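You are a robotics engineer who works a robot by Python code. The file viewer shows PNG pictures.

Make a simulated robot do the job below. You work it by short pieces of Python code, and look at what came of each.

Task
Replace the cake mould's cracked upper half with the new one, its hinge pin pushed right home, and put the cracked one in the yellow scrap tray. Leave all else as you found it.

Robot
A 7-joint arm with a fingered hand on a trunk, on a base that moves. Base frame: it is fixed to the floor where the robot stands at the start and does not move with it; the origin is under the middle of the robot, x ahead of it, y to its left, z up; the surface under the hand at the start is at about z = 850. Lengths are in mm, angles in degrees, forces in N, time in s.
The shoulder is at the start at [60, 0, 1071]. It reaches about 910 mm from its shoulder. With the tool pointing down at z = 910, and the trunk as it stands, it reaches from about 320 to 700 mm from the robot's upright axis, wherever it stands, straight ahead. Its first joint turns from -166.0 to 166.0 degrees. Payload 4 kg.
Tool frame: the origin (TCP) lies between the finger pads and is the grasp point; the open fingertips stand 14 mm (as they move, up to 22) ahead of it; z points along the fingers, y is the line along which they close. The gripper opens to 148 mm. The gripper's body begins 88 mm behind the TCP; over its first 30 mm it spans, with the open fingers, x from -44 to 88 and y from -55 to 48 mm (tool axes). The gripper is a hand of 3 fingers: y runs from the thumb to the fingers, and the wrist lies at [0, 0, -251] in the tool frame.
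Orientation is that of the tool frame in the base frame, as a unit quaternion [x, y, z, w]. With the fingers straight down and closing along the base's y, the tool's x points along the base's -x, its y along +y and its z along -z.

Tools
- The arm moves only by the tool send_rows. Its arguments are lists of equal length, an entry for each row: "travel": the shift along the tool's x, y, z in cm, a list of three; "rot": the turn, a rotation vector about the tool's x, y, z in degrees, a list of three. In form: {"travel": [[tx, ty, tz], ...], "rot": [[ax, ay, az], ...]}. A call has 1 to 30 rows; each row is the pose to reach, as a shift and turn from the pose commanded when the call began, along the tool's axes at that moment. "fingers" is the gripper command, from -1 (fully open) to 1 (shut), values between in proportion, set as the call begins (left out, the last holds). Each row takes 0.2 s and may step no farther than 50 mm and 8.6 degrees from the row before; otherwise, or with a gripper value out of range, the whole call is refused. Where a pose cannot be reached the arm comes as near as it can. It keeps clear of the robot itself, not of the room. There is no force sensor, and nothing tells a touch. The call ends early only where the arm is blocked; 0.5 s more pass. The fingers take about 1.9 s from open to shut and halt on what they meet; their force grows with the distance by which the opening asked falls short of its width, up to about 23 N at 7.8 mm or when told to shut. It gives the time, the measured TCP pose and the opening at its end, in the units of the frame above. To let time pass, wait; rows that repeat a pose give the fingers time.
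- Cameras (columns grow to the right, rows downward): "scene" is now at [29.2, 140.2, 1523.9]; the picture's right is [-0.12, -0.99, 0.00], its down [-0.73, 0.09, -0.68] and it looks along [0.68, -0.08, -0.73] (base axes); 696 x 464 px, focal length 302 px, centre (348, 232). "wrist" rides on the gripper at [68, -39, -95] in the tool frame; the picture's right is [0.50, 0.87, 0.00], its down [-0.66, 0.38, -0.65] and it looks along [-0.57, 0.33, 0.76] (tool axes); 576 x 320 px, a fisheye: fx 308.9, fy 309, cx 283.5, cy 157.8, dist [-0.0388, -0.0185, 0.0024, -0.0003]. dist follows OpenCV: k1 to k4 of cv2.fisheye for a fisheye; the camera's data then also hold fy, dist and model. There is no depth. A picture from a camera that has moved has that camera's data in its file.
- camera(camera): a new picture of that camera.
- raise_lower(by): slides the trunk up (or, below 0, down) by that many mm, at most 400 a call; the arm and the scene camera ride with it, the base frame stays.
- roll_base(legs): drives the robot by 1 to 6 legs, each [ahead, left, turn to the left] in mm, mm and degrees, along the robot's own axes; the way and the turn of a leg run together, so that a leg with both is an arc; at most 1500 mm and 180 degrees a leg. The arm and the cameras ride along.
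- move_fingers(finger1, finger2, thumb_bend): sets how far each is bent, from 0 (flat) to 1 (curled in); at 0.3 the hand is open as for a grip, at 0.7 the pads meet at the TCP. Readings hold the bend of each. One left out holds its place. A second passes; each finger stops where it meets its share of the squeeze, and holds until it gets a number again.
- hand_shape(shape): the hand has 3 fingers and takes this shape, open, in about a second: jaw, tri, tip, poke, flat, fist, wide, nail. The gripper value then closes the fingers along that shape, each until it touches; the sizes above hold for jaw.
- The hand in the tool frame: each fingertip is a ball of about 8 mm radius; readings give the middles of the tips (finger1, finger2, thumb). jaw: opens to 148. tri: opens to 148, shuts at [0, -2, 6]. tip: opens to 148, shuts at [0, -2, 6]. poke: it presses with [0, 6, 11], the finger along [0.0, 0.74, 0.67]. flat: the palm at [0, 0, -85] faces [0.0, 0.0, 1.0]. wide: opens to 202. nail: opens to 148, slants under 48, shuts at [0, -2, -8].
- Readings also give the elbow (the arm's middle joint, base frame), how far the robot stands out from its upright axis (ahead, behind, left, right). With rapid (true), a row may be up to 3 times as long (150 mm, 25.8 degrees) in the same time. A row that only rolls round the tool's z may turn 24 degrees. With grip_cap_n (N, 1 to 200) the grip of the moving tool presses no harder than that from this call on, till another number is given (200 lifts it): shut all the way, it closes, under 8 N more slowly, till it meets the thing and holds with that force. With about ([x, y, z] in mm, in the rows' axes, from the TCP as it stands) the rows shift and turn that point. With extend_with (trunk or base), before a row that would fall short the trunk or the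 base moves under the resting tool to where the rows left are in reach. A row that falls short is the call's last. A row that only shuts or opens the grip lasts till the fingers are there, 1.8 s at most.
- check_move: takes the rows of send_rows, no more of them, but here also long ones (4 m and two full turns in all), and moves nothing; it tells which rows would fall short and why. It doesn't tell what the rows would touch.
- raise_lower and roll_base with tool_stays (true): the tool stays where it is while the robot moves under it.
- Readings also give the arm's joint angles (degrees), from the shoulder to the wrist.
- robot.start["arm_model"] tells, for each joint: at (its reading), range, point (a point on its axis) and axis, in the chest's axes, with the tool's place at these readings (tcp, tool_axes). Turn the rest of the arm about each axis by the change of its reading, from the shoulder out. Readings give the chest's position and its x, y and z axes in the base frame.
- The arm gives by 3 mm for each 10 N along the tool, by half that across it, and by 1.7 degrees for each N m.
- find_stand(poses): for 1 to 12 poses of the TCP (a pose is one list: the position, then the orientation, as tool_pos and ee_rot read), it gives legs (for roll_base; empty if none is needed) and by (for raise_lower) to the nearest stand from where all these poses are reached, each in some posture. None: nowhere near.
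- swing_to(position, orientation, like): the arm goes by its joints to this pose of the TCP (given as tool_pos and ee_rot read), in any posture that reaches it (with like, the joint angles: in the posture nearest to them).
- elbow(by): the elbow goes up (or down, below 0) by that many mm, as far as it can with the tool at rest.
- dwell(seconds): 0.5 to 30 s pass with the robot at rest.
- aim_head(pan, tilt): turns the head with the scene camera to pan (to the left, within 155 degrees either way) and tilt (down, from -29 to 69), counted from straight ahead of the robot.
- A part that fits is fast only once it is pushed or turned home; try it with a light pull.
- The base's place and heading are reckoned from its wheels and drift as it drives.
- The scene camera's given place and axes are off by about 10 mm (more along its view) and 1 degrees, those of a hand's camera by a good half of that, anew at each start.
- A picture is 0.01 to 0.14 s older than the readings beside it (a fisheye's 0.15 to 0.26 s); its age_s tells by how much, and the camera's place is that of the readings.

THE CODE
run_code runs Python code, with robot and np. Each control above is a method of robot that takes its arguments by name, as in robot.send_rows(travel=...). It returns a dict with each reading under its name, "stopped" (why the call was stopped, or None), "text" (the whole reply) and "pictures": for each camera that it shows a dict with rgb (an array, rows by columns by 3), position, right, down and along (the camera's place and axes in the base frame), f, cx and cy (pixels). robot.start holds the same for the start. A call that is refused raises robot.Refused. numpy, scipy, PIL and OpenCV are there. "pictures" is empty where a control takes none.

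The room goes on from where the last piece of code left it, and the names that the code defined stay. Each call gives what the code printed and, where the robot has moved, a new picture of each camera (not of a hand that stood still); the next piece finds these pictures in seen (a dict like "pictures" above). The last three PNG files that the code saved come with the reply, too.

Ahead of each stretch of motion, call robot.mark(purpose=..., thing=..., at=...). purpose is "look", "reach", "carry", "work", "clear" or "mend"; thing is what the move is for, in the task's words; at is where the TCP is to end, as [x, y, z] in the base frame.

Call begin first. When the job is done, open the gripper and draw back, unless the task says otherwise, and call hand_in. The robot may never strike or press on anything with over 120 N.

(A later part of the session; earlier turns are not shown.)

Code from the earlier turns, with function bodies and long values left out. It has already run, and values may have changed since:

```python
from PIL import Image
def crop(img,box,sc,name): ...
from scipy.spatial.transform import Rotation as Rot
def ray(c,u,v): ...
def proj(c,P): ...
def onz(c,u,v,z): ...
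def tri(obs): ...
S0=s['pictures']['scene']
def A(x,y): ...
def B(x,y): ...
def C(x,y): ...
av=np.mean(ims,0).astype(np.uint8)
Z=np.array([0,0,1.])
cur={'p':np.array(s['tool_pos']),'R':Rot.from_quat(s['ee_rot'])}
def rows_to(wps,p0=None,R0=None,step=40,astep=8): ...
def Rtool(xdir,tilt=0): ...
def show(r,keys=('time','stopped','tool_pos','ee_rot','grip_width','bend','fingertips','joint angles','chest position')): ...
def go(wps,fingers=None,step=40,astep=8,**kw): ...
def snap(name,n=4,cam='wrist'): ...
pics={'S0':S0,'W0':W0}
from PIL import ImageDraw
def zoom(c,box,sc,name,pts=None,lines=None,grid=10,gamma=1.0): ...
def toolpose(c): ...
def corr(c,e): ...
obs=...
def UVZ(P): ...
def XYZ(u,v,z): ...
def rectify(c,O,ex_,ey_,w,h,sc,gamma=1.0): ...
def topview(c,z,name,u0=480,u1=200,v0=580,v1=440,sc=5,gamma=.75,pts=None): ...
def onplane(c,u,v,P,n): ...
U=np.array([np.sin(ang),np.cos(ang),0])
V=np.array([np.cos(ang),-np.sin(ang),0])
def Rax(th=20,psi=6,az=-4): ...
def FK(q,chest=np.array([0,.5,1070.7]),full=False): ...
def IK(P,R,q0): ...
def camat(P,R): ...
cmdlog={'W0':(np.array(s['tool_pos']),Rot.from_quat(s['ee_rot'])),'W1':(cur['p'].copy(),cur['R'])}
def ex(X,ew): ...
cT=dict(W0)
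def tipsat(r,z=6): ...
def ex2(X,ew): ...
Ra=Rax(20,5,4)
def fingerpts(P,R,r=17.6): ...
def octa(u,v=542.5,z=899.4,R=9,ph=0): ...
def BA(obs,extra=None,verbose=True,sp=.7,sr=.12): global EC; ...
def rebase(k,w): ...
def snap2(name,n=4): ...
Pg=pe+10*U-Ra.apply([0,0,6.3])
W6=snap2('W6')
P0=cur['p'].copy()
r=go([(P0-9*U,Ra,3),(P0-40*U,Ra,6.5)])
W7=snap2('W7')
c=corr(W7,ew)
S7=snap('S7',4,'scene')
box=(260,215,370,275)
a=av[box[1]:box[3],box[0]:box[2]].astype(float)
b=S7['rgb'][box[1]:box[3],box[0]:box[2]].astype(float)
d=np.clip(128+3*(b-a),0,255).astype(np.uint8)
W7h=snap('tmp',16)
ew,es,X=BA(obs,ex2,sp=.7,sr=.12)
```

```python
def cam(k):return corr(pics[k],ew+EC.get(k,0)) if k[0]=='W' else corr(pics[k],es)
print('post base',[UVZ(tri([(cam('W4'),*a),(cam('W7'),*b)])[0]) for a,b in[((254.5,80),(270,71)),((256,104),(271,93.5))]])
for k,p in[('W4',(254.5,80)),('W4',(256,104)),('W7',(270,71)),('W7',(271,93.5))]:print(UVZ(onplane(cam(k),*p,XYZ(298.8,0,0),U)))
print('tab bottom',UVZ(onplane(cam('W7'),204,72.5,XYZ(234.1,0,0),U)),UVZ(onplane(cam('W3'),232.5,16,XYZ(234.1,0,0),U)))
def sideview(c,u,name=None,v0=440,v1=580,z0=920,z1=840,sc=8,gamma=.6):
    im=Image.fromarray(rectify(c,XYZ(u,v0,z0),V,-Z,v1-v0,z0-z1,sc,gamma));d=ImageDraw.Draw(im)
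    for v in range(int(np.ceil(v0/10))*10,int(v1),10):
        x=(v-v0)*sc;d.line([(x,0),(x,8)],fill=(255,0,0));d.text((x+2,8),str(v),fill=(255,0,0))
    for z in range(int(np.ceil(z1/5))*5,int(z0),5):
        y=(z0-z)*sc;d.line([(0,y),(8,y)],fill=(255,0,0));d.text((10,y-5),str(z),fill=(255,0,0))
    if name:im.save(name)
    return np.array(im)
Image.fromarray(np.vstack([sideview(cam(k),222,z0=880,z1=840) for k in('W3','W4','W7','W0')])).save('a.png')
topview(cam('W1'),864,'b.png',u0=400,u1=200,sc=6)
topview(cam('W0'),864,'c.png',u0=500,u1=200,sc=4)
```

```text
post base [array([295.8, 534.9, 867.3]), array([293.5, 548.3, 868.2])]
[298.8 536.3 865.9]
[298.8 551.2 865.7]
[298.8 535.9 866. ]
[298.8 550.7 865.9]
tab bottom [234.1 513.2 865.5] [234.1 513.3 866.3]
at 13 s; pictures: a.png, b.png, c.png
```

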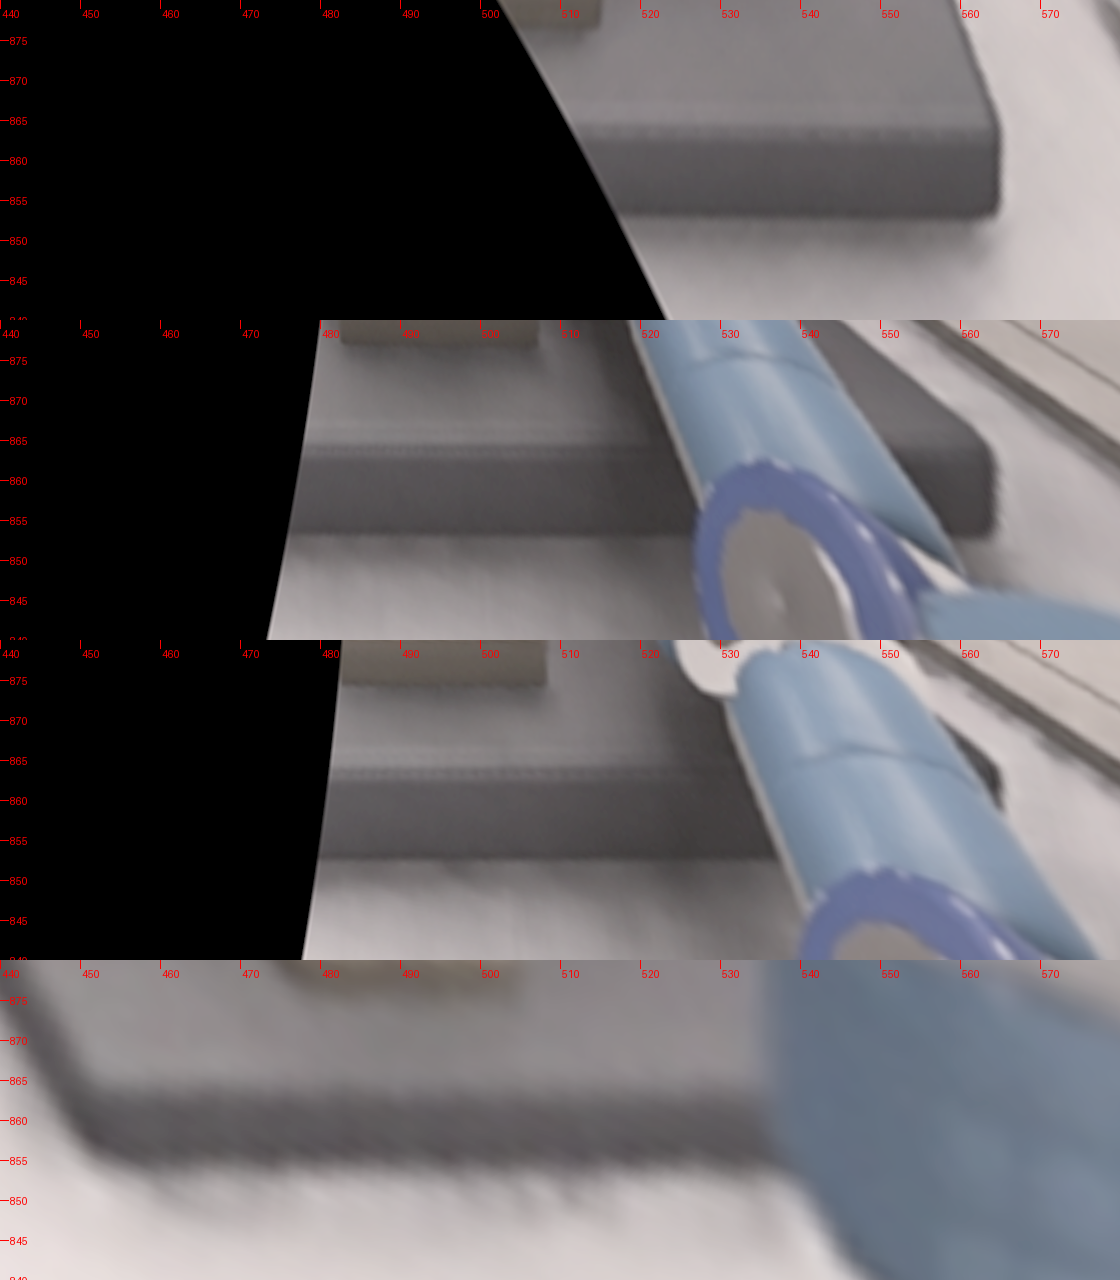

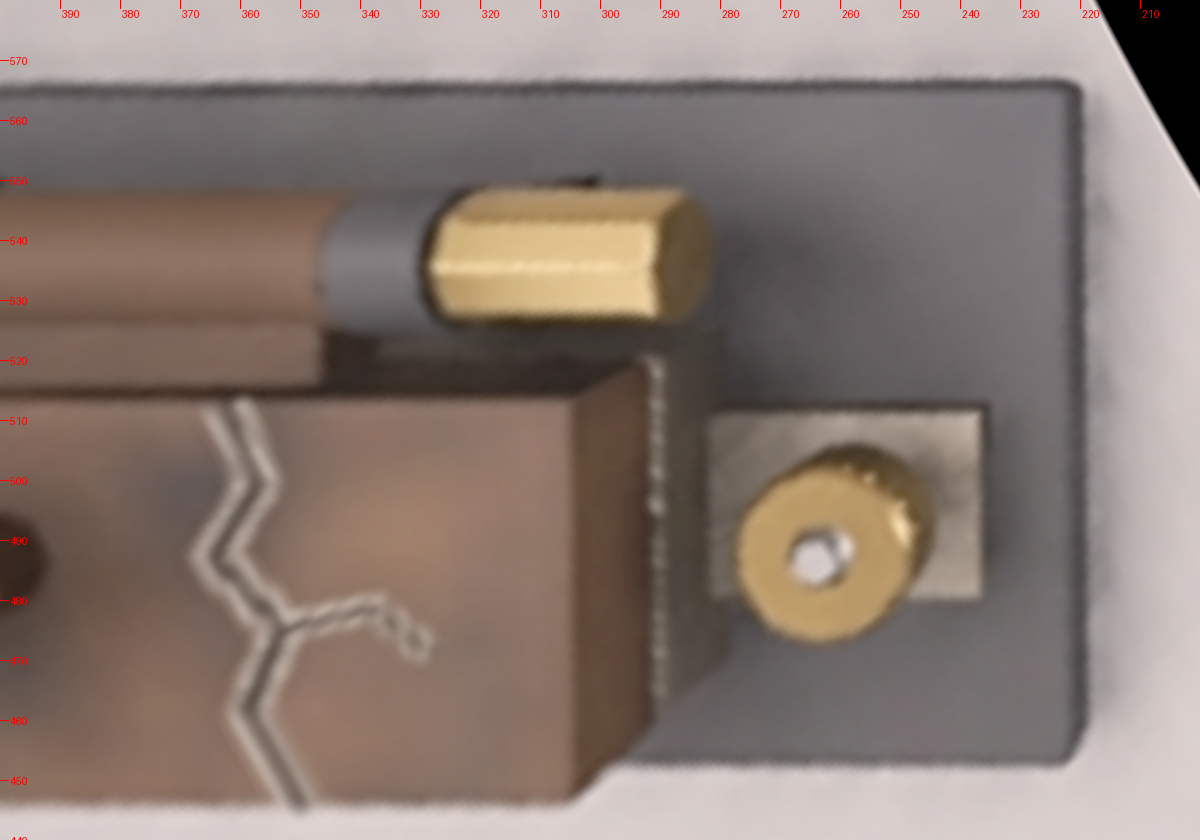

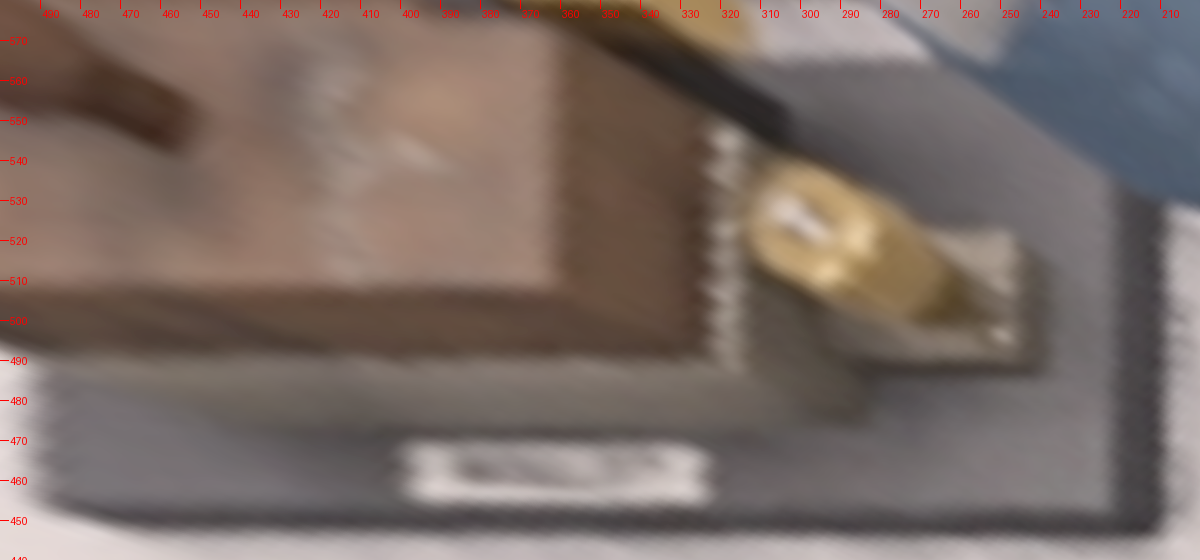

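```python
robot.mark(purpose='work',thing='hinge pin',at=(P0-124*U).tolist())
r=go([(P0-105*U,Ra,11),(P0-124*U,Ra,6.5)])
W8=snap2('W8',8)
c=corr(W8,ew)
zoom(W8,(250,10,400,190),6,'a.png',gamma=.6,pts=proj(c,list(X.values())))
zoom(W8,(310,30,380,100),15,'c.png',gamma=.5)
S8=snap('S8',4,'scene');zoom(S8,(290,195,430,275),9,'b.png')
```

```text
time 15.2
stopped None
tool_pos [562.3, -53.9, 898.6]
ee_rot [0.343, 0.745, 0.565, -0.091]
grip_width 16.6
bend [0.66, 0.67, 0.66]
fingertips [[12.3, 8.1, 4.2], [-12.9, 7.4, 4.0], [0.0, -13.8, 4.6]]
joint angles [47.7, 59.0, 22.3, 87.5, 49.2, 71.9, -104.0]
chest position [0.3, 0.4, 1070.4]
W8 cmd [149.1 544.1 899.7] meas-cmd [-2.2  1.3 -1.1] cam-cmd [-2.3  1.4 -0.6] rot cam-cmd [-0.15, -0.18, 0.06] rot meas-cmd [-0.14, -0.18, 0.02]
at 15 s; pictures: scene, wrist, a.png, c.png, b.png
```

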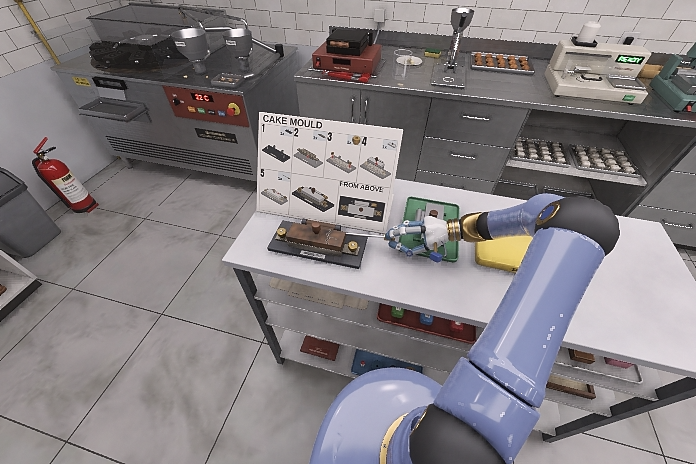

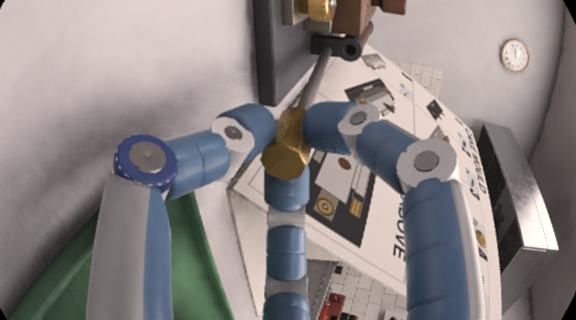

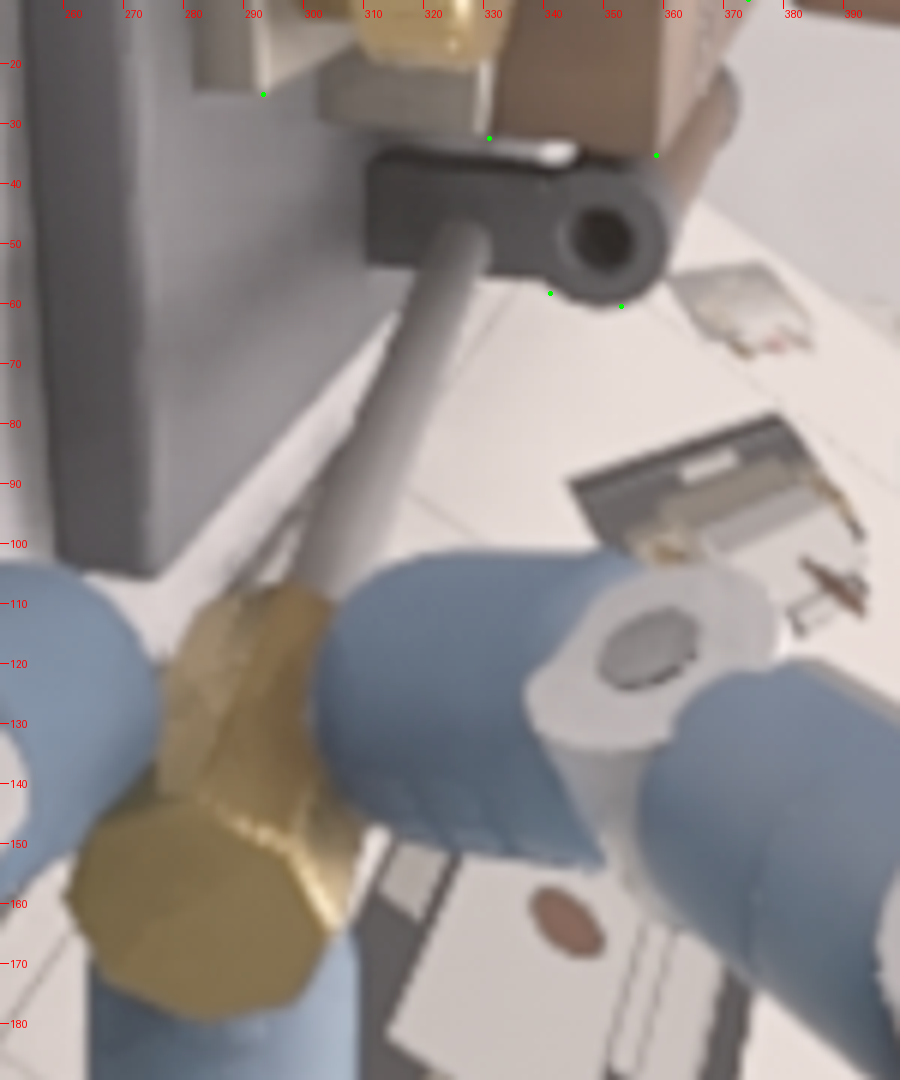

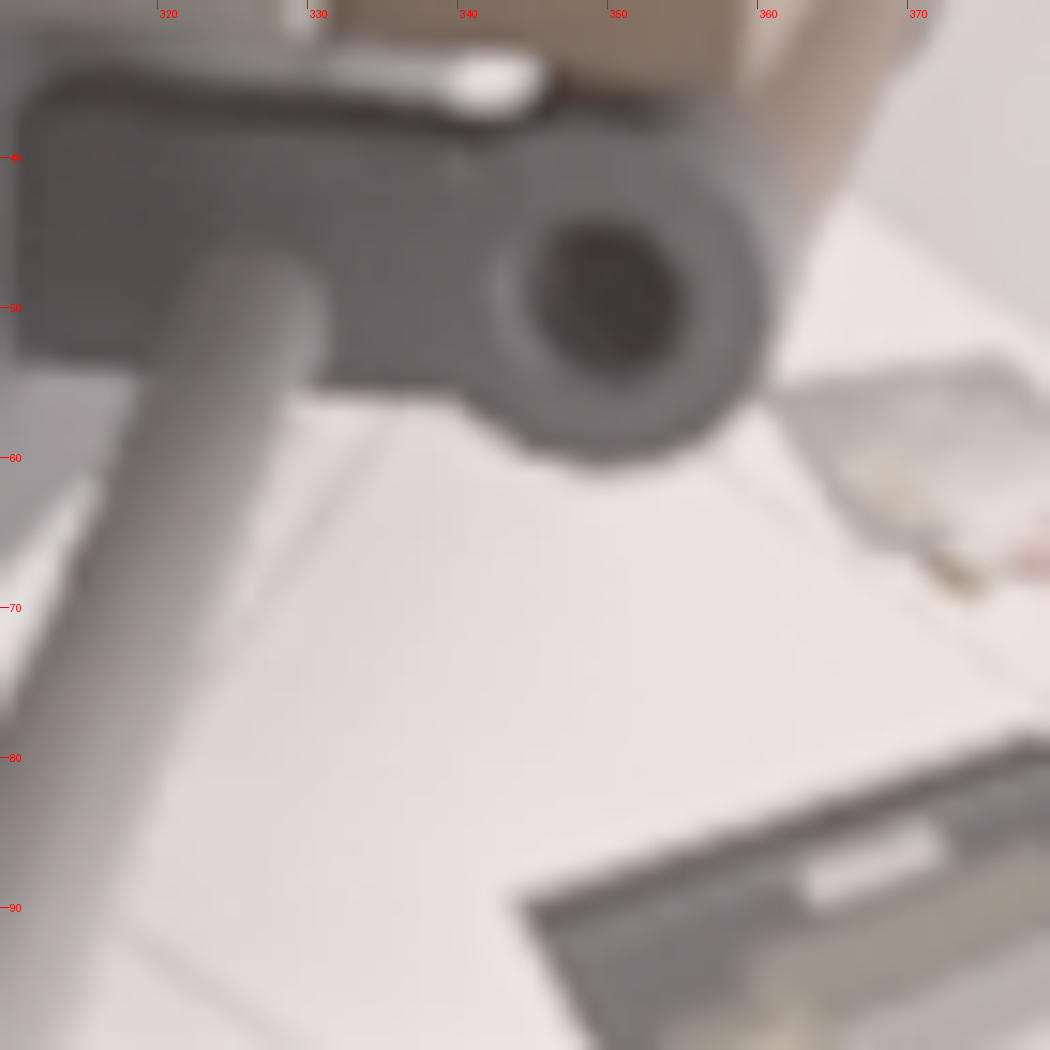

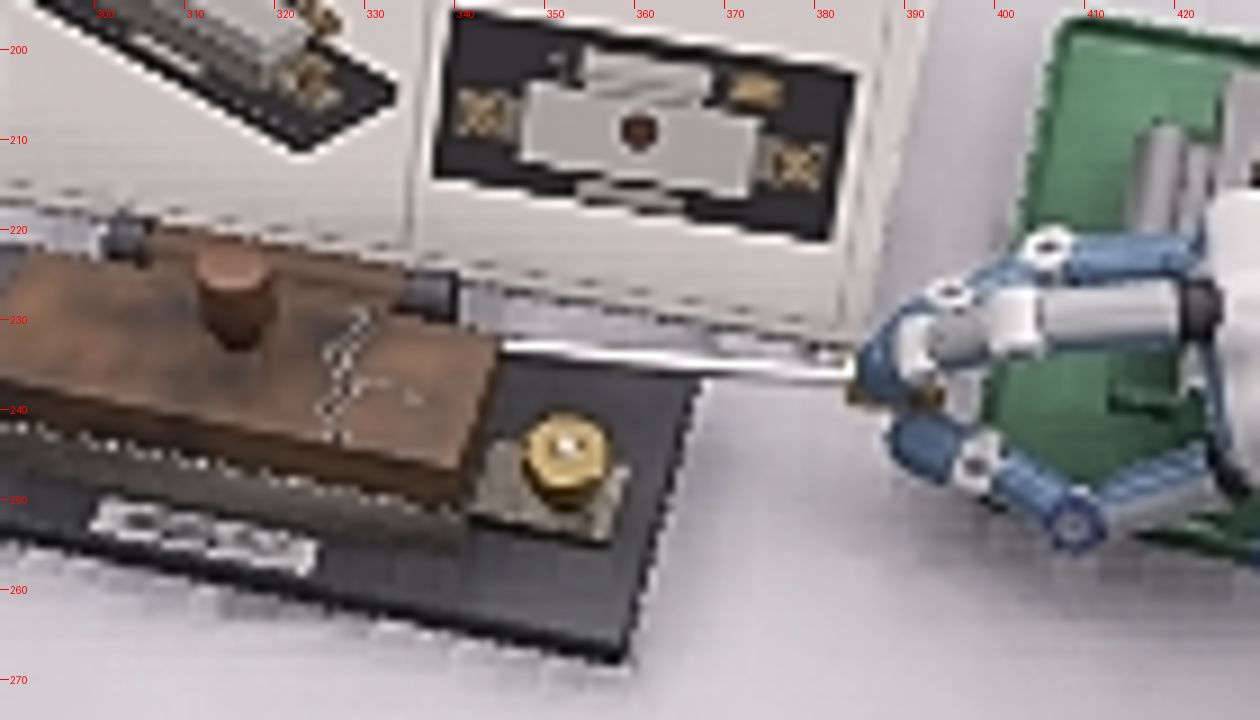

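```python
cTc=corr(cT,ew)
t=snap('tmp',4);print(t['read']['time'],np.abs(t['rgb'][30:190,250:400].astype(float)-W8['rgb'][30:190,250:400]).max())
# head end centre in tool frame at grip (W6)
obs['lidBR'].update(W8=(359,36));obs['lidBRb'].update(W8=(331.3,32.5));obs['tabB'].update(W8=(292.8,25))
ew,es,X=BA(obs,ex2,sp=.7,sr=.12,verbose=False);cTc=corr(cT,ew)
c8=cam('W8')
hole=onplane(c8,349.6,49.6,XYZ(298.8,0,0),U);print('hole',UVZ(hole))
def ontool(k):
    # true tool pose implied by the fitted camera
    c=cam(k);Rc=np.stack([c['right'],c['down'],c['along']],1);Rct=np.stack([cTc['right'],cTc['down'],cTc['along']],1)
    R=Rc@Rct.T;return c['position']-R@cTc['position'],Rot.from_matrix(R)
for k in('W5','W6','W7','W8'):
    P,R=ontool(k);print(k,UVZ(P),UVZ(cmdlog[k][0]),R.inv().apply(X['pinend']-P))
P6,R6=ontool('W6');e6=R6.inv().apply(X['pinend']-P6);print(proj(cTc,e6))
d=ray(cTc,283,160.5);eT=cTc['position']+d*np.linalg.norm(e6-cTc['position']);print('end',eT)
def onsphere(c,u,v,C,L):
    d=ray(c,u,v);o=c['position']-C;b=o@d;return c['position']+d*(-b+np.sqrt(b*b-o@o+L*L))
P8,R8=ontool('W8')
for L in(140,143,146):
    tT=onsphere(cTc,326.3,51,eT,L);dT=(tT-eT)/L
    print(L,tT,UVZ(P8+R8.apply(eT)),UVZ(P8+R8.apply(tT)),np.degrees(np.arccos(dT[2])))
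zoom(S8,(335,222,400,250),18,'a.png',lines=[proj(corr(S8,es),[P8+R8.apply(eT),P8+R8.apply(tT)])])
```

```text
15.2 3.0
hole [298.8 544.2 899. ]
W5 [271.3 543.5 899.8] [273.1 544.1 899.7] [-1.5 -2.7 -1.7]
W6 [273.1 542.6 899.6] [273.1 544.1 899.7] [-2.3 -2.6 -3.5]
W7 [233.5 543.2 899.8] [233.1 544.1 899.7] [ 2.7 10.  33.7]
W8 [147.8 545.  899.1] [149.1 544.1 899.7] [ 14.9  38.2 113.7]
[[279.2 158.1]]
end [-2.2 -1.  -4.1]
140 [  9.4  31.3 131.6] [143.4 546.6 898.6] [282.5 542.9 883.1] 14.192207041488716
143 [  8.7  32.3 134.5] [143.4 546.6 898.6] [285.4 543.8 882.5] 14.158984238933398
146 [  7.9  33.2 137.5] [143.4 546.6 898.6] [288.4 544.7 881.8] 14.137734434120338
at 15 s; pictures: a.png
```

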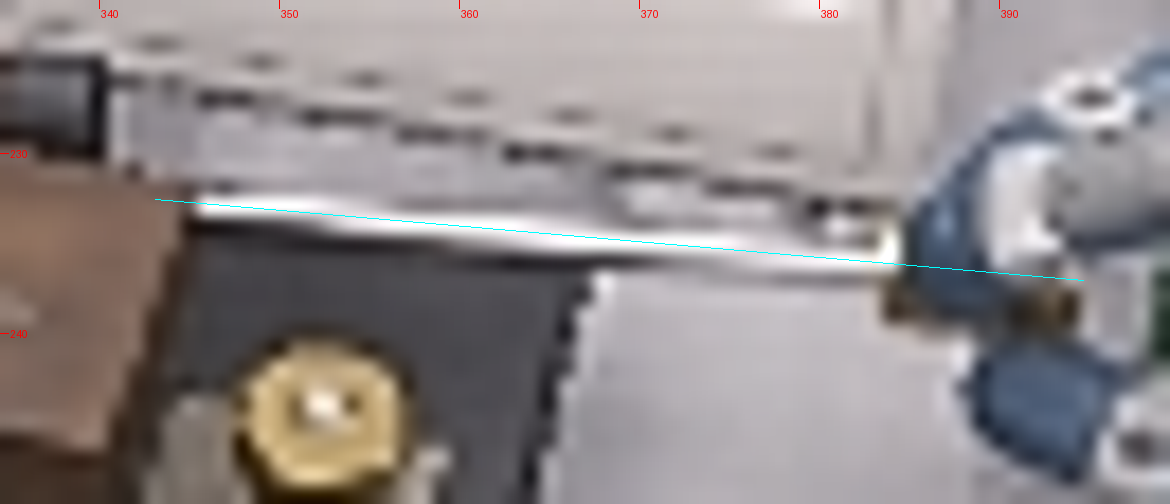

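```python
L=144
tT=onsphere(cTc,326.3,51,eT,L);dT=(tT-eT)/L
vs=np.array([(340,930),(292,855),(200,795),(108,818),(65,893),(110,978),(205,1020),(295,1003)])/6+[249.5,9.5]
vT=np.array([onplane(cTc,*p,eT,dT) for p in vs]);print(np.linalg.norm(vT-vT.mean(0),axis=1),vT.mean(0))
def phase(R):
    d=R.apply(dT);b=np.cross(d,Z);b/=np.linalg.norm(b);up=np.cross(b,d)
    w=R.apply(vT-vT.mean(0));a=np.arctan2(w@b,w@up)
    return np.degrees(np.angle(np.exp(8j*a).mean())/8)
print('phase now',phase(R8))
for az in(22,26,30):
  for psi in(0,3,6):
    R=Rax(20,psi,az);d=UVZ(R.apply(dT));print(az,psi,'yaw',round(np.degrees(np.arctan2(d[1],d[0])),1),'pitch',round(np.degrees(np.arcsin(d[2])),1),'phase',round(phase(R),1))
```

```text
[9.1 8.2 9.3 8.9 9.2 9.2 9.1 9. ] [-2.7 -0.7 -4.1]
phase now 1.5403457768696744
22 0 yaw 8.0 pitch -8.2 phase 18.6
22 3 yaw 5.0 pitch -8.2 phase 18.6
22 6 yaw 2.0 pitch -8.2 phase 18.6
26 0 yaw 8.9 pitch -8.7 phase 22.4
26 3 yaw 5.9 pitch -8.7 phase 22.4
26 6 yaw 2.9 pitch -8.7 phase 22.4
30 0 yaw 9.6 pitch -9.3 phase -18.9
30 3 yaw 6.6 pitch -9.3 phase -18.9
30 6 yaw 3.6 pitch -9.3 phase -18.9
at 15 s; pictures: none, as the robot has not moved
```

```python
Rl=Rax(21,9.7,27)
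def tcp_for(endUVZ,R):return XYZ(*endUVZ)-R.apply(eT)
def slerp(R0,R1,t):return R0*Rot.from_rotvec((R0.inv()*R1).as_rotvec()*t)
wp=[(tcp_for((131,544,910),Ra),Ra),(tcp_for((128,530,932),slerp(Ra,Rl,.2)),slerp(Ra,Rl,.2)),(tcp_for((132,485,934),slerp(Ra,Rl,.7)),slerp(Ra,Rl,.7)),(tcp_for((160,461,926),Rl),Rl),(tcp_for((205,463,903),Rl),Rl)]
for p,R in wp:print(UVZ(p+R.apply(eT)),UVZ(p+R.apply(tT)))
tr,ro=rows_to(wp,step=15)
print(len(tr),robot.check_move(travel=tr,rot=ro)['text'])
robot.mark(purpose='carry',thing='hinge pin',at=tcp_for((205,465,875.2),Rl).tolist())
r=go(wp,step=15)
W9=snap2('W9',6)
c=corr(W9,ew)
P,R=W9['P'],W9['R']
zoom(W9,(200,0,420,190),6,'a.png',gamma=.6,pts=proj(c,list(X.values())),lines=[proj(cTc,[eT,tT])])
S9=snap('S9',4,'scene');zoom(S9,(290,215,430,295),9,'b.png',lines=[proj(corr(S9,es),[P+R.apply(eT),P+R.apply(tT)])])
```

```text
[131. 544. 910.] [274.1 541.5 894. ]
[128. 530. 932.] [270.9 528.  914.3]
[132. 485. 934.] [274.3 483.5 911.9]
[160. 461. 926.] [301.9 459.5 901.3]
[205. 463. 903.] [346.9 461.5 878.3]
14 every row is in reach
fingertips at the last pose, as now bent (base frame): [[507.0, 44.0, 917.0], [518.0, 33.0, 896.0], [494.0, 38.0, 895.0]]
time 18.5
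stopped None
tool_pos [505.4, 33.8, 904.3]
ee_rot [0.459, 0.684, 0.521, -0.224]
grip_width 7.7
bend [0.72, 0.71, 0.68]
fingertips [[5.1, 3.5, 3.1], [-8.4, -0.3, 3.4], [-0.1, -10.1, 5.2]]
joint angles [43.9, 50.5, 22.6, 106.4, 54.6, 65.2, -90.1]
chest position [0.2, 0.5, 1070.4]
W9 cmd [209.6 461.9 903.7] meas-cmd [-0.5 -0.5  0.6] cam-cmd [-0.5 -0.6  1.4] rot cam-cmd [0.15, 0.04, 0.04] rot meas-cmd [0.13, 0.07, 0.21]
at 20 s; pictures: scene, wrist, a.png, b.png
```

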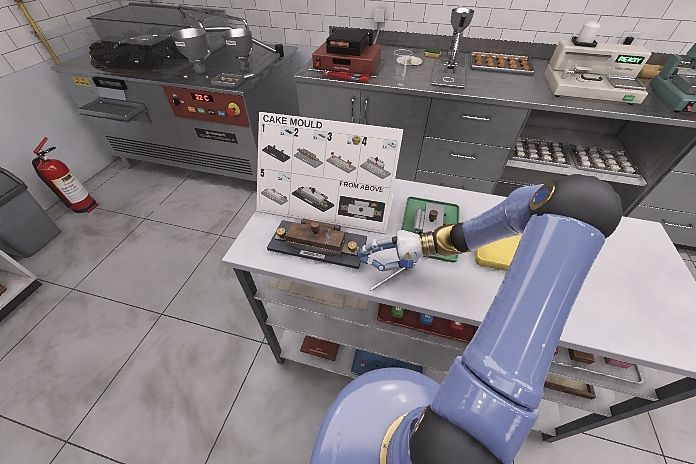

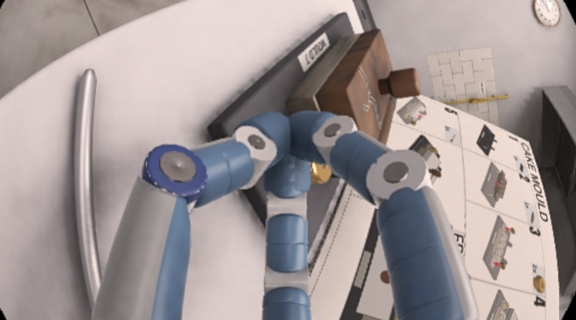

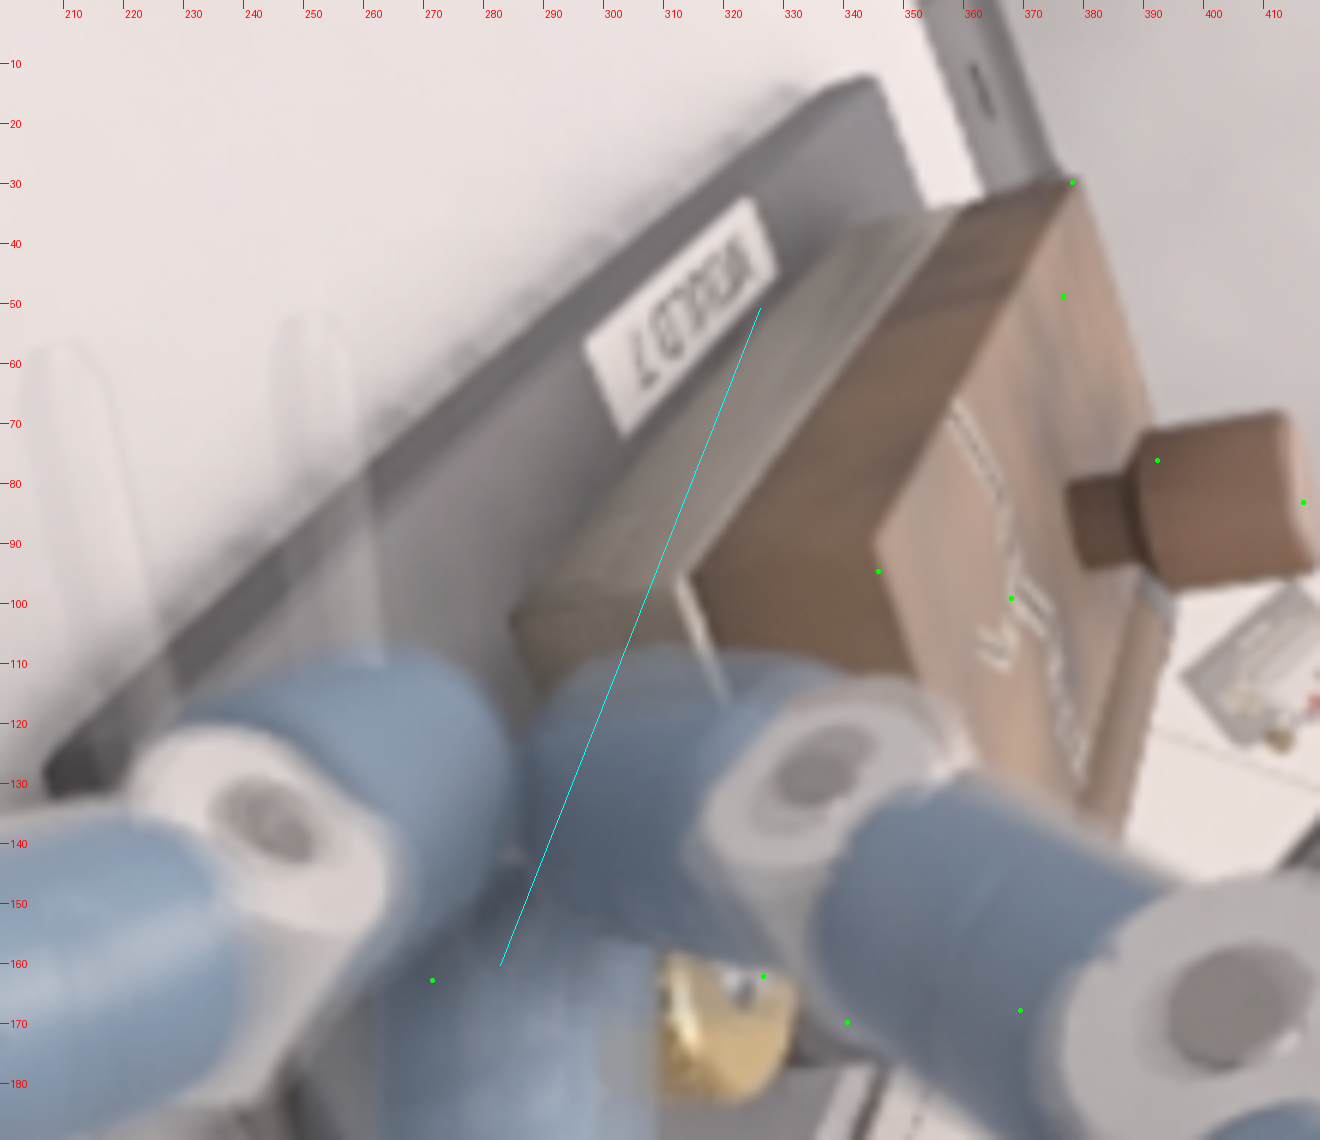

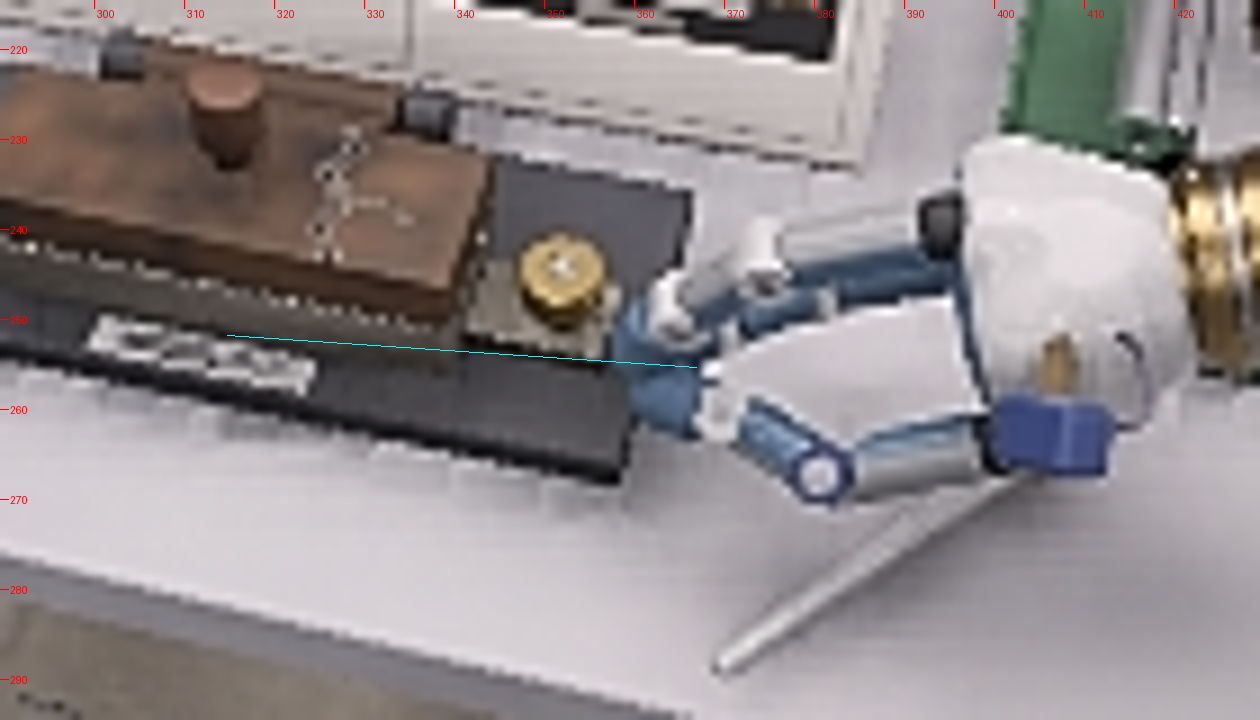

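```python
W10=snap2('W10',6);print(W10['read']['time'],W10['read']['grip_width'])
print(np.abs(W10['rgb'].astype(float)-seen['wrist']['rgb']).max())
S10=snap('S10',4,'scene');Sc=corr(S10,es)
print('tip',UVZ(tri([(corr(W10,ew),89.5,72),(Sc,369.5,288.5)])[0]))
print(UVZ(onz(Sc,369.5,288.5,857.5)),UVZ(onz(Sc,404,268,861)),UVZ(onz(corr(W10,ew),89.5,72,857.5)),UVZ(onz(corr(W10,ew),93,300,861)))
print('table edge',UVZ(onz(Sc,222,260,853.5)),UVZ(onz(Sc,365,294.5,853.5)),UVZ(onz(Sc,490,324.5,853.5)))
print('yellow',[UVZ(onz(corr(S0,es),*p,875)).round().tolist() for p in[(477,218),(562,232),(573,281),(475,261)]])
crop(W10['rgb'],(0,0,576,320),2.5,'a.png')
```

```text
W10 cmd [209.6 461.9 903.7] meas-cmd [-0.5 -0.5  0.6] cam-cmd [-0.4 -0.5  1.2] rot cam-cmd [0.15, 0.04, 0.05] rot meas-cmd [0.13, 0.07, 0.21]
18.5 7.7
138.0
tip [182.1 396.5 855.3]
[182.9 396.  857.5] [105.1 477.3 861. ] [179.7 396.1 857.5] [123.1 459.5 861. ]
table edge [593.1 393.  853.5] [190.9 378.8 853.5] [-108.   368.6  853.5]
yellow [[-88.0, 704.0, 875.0], [-325.0, 702.0, 875.0], [-313.0, 527.0, 875.0], [-75.0, 534.0, 875.0]]
at 21 s; pictures: a.png
```

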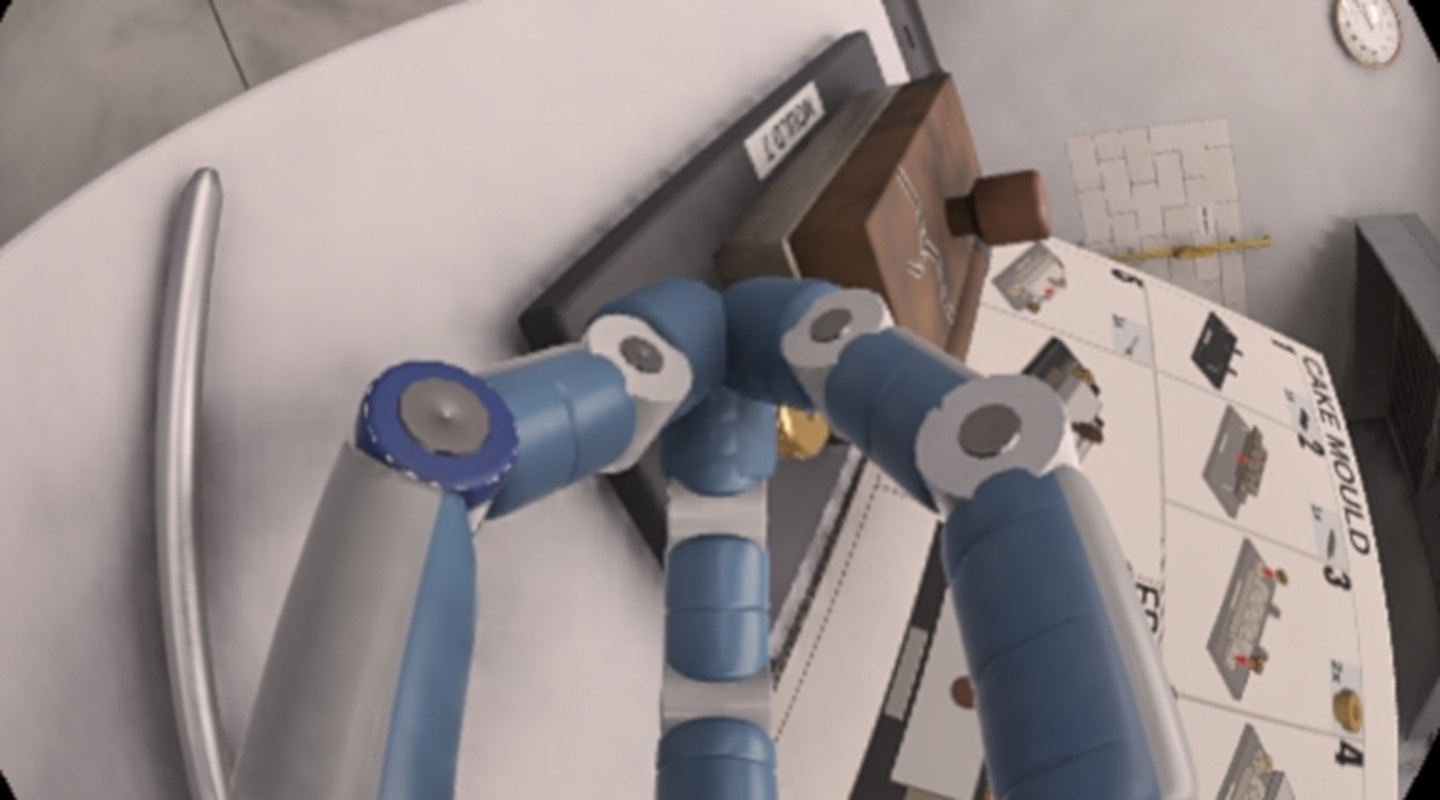

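```python
ims=[]
for i in range(5):
    rr=robot.camera(camera='wrist');ims.append(rr['pictures']['wrist']['rgb'][40:320,40:140]);print(rr.get('time'),rr['text'][:200].replace('\n',' | '))
Image.fromarray(np.hstack([W10['rgb'][40:320,40:140]]+ims)).resize((1200,560)).save('a.png')
```

```text
None taken
None taken
None taken
None taken
None taken
at 21 s; pictures: a.png
```

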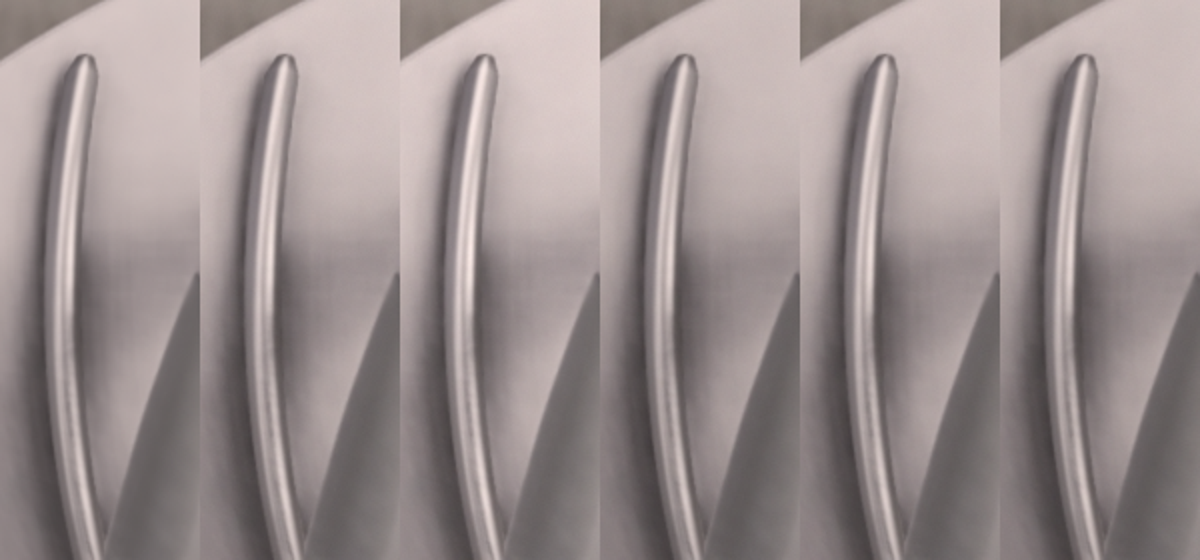

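```python
def Rdown(a):return Rtool([np.cos(np.radians(a)),np.sin(np.radians(a)),0])
def camP(P,R):
    c=dict(cTc);Rm=R.as_matrix();c['position']=P+Rm@cTc['position']
    for k in('right','down','along'):c[k]=Rm@cTc[k]
    return c
Pk=XYZ(353.8,504.2,933)
im=Image.fromarray(W7['rgb']).resize((1440,800));d=ImageDraw.Draw(im)
q0=cur['r']['joint angles']
for a in range(-60,200,15):
    c=camP(Pk,Rdown(a));uv=proj(c,[XYZ(311,543.5,908),XYZ(397,543.5,908)])*2.5
    for (x,y),col in zip(uv,[(255,0,0),(0,255,0)]):
        d.ellipse([x-4,y-4,x+4,y+4],fill=col);d.text((x+6,y-5),str(a),fill=(255,255,0))
    print(a,round(np.degrees((cur['R'].inv()*Rdown(a)).magnitude())),end='; ')
im.save('a.png')
```

```text
-60 174; -45 161; -30 149; -15 137; 0 125; 15 114; 30 103; 45 93; 60 84; 75 77; 90 72; 105 69; 120 69; 135 72; 150 78; 165 85; 180 94; 195 104;
at 21 s; pictures: a.png
```

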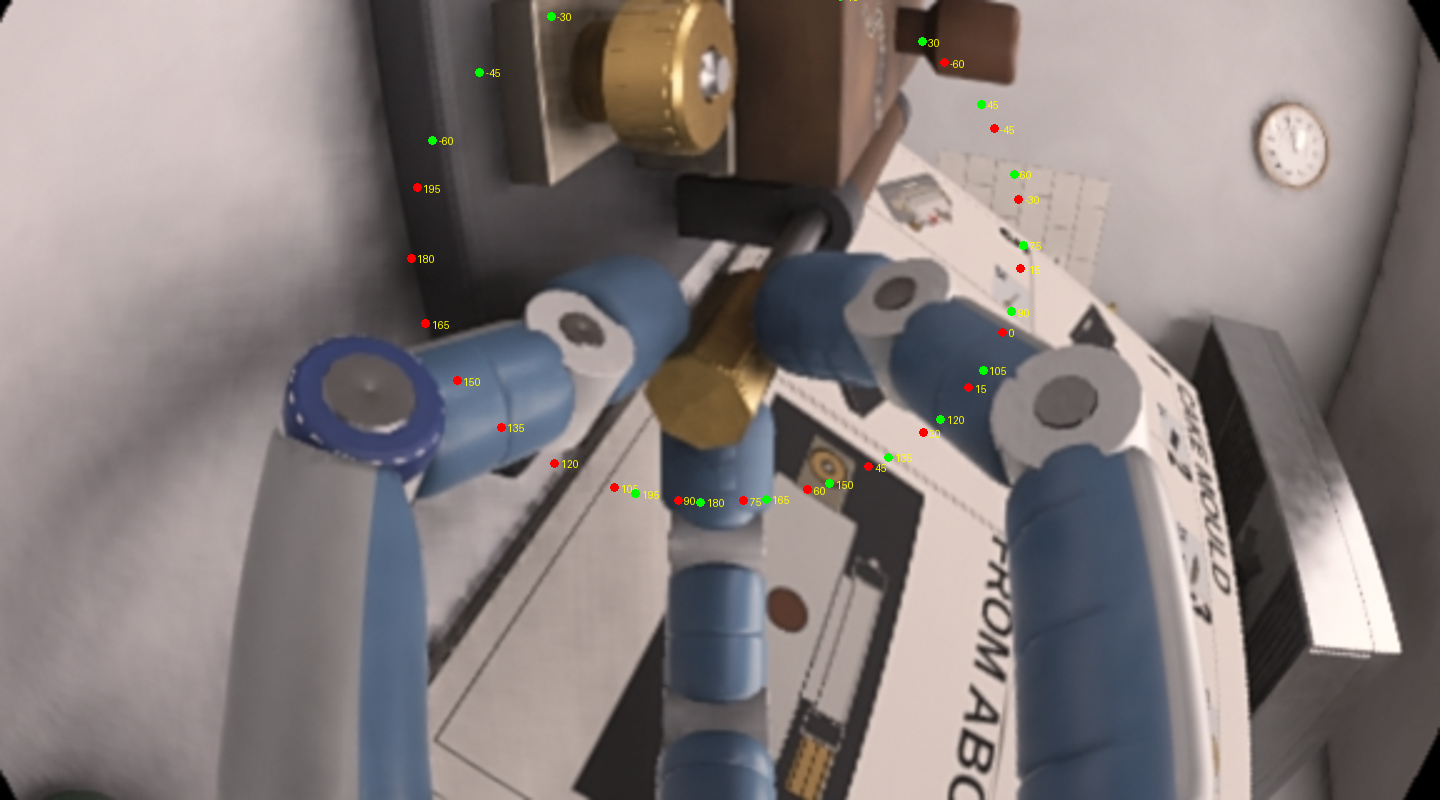

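```python
Rk=Rdown(52);R0_=cur['R']
wp=[(XYZ(222,468,945),slerp(R0_,Rk,.2)),(XYZ(270,484,985),slerp(R0_,Rk,.6)),(XYZ(325,497,990),slerp(R0_,Rk,.9)),(XYZ(353.8,503.5,975),Rk)]
tr,ro=rows_to(wp+[(Pk,Rk)],step=30)
print(len(tr),robot.check_move(travel=tr,rot=ro)['text'])
robot.mark(purpose='reach',thing="cracked upper half",at=Pk.tolist())
r=go(wp,fingers=.25,step=30)
W11=snap2('W11',4)
c=corr(W11,ew)
zoom(W11,(100,0,480,260),3.6,'a.png',gamma=.7,pts=proj(c,list(X.values())),grid=20)
S11=snap('S11',4,'scene');zoom(S11,(330,190,470,300),9,'b.png')
```

```text
16 every row is in reach
fingertips at the last pose, as now bent (base frame): [[602.0, 156.0, 928.0], [594.0, 147.0, 928.0], [592.0, 157.0, 928.0]]
time 23.8
stopped None
tool_pos [594.1, 153.5, 975.2]
ee_rot [0.9, 0.437, -0.002, -0.001]
grip_width 55.2
bend [0.55, 0.55, 0.55]
fingertips [[31.6, 18.0, 6.1], [-31.1, 17.6, 6.3], [0.1, -36.4, 6.0]]
joint angles [-19.3, 39.7, -5.4, 71.2, 3.7, 69.6, 52.0]
chest position [-0.0, 0.4, 1070.4]
W11 cmd [353.8 503.5 975. ] meas-cmd [-1.5 -1.1  0.2] cam-cmd [-0.2 -0.9  0.4] rot cam-cmd [0.12, -0.09, -0.25] rot meas-cmd [0.24, -0.09, -0.2]
at 24 s; pictures: scene, wrist, a.png, b.png
```

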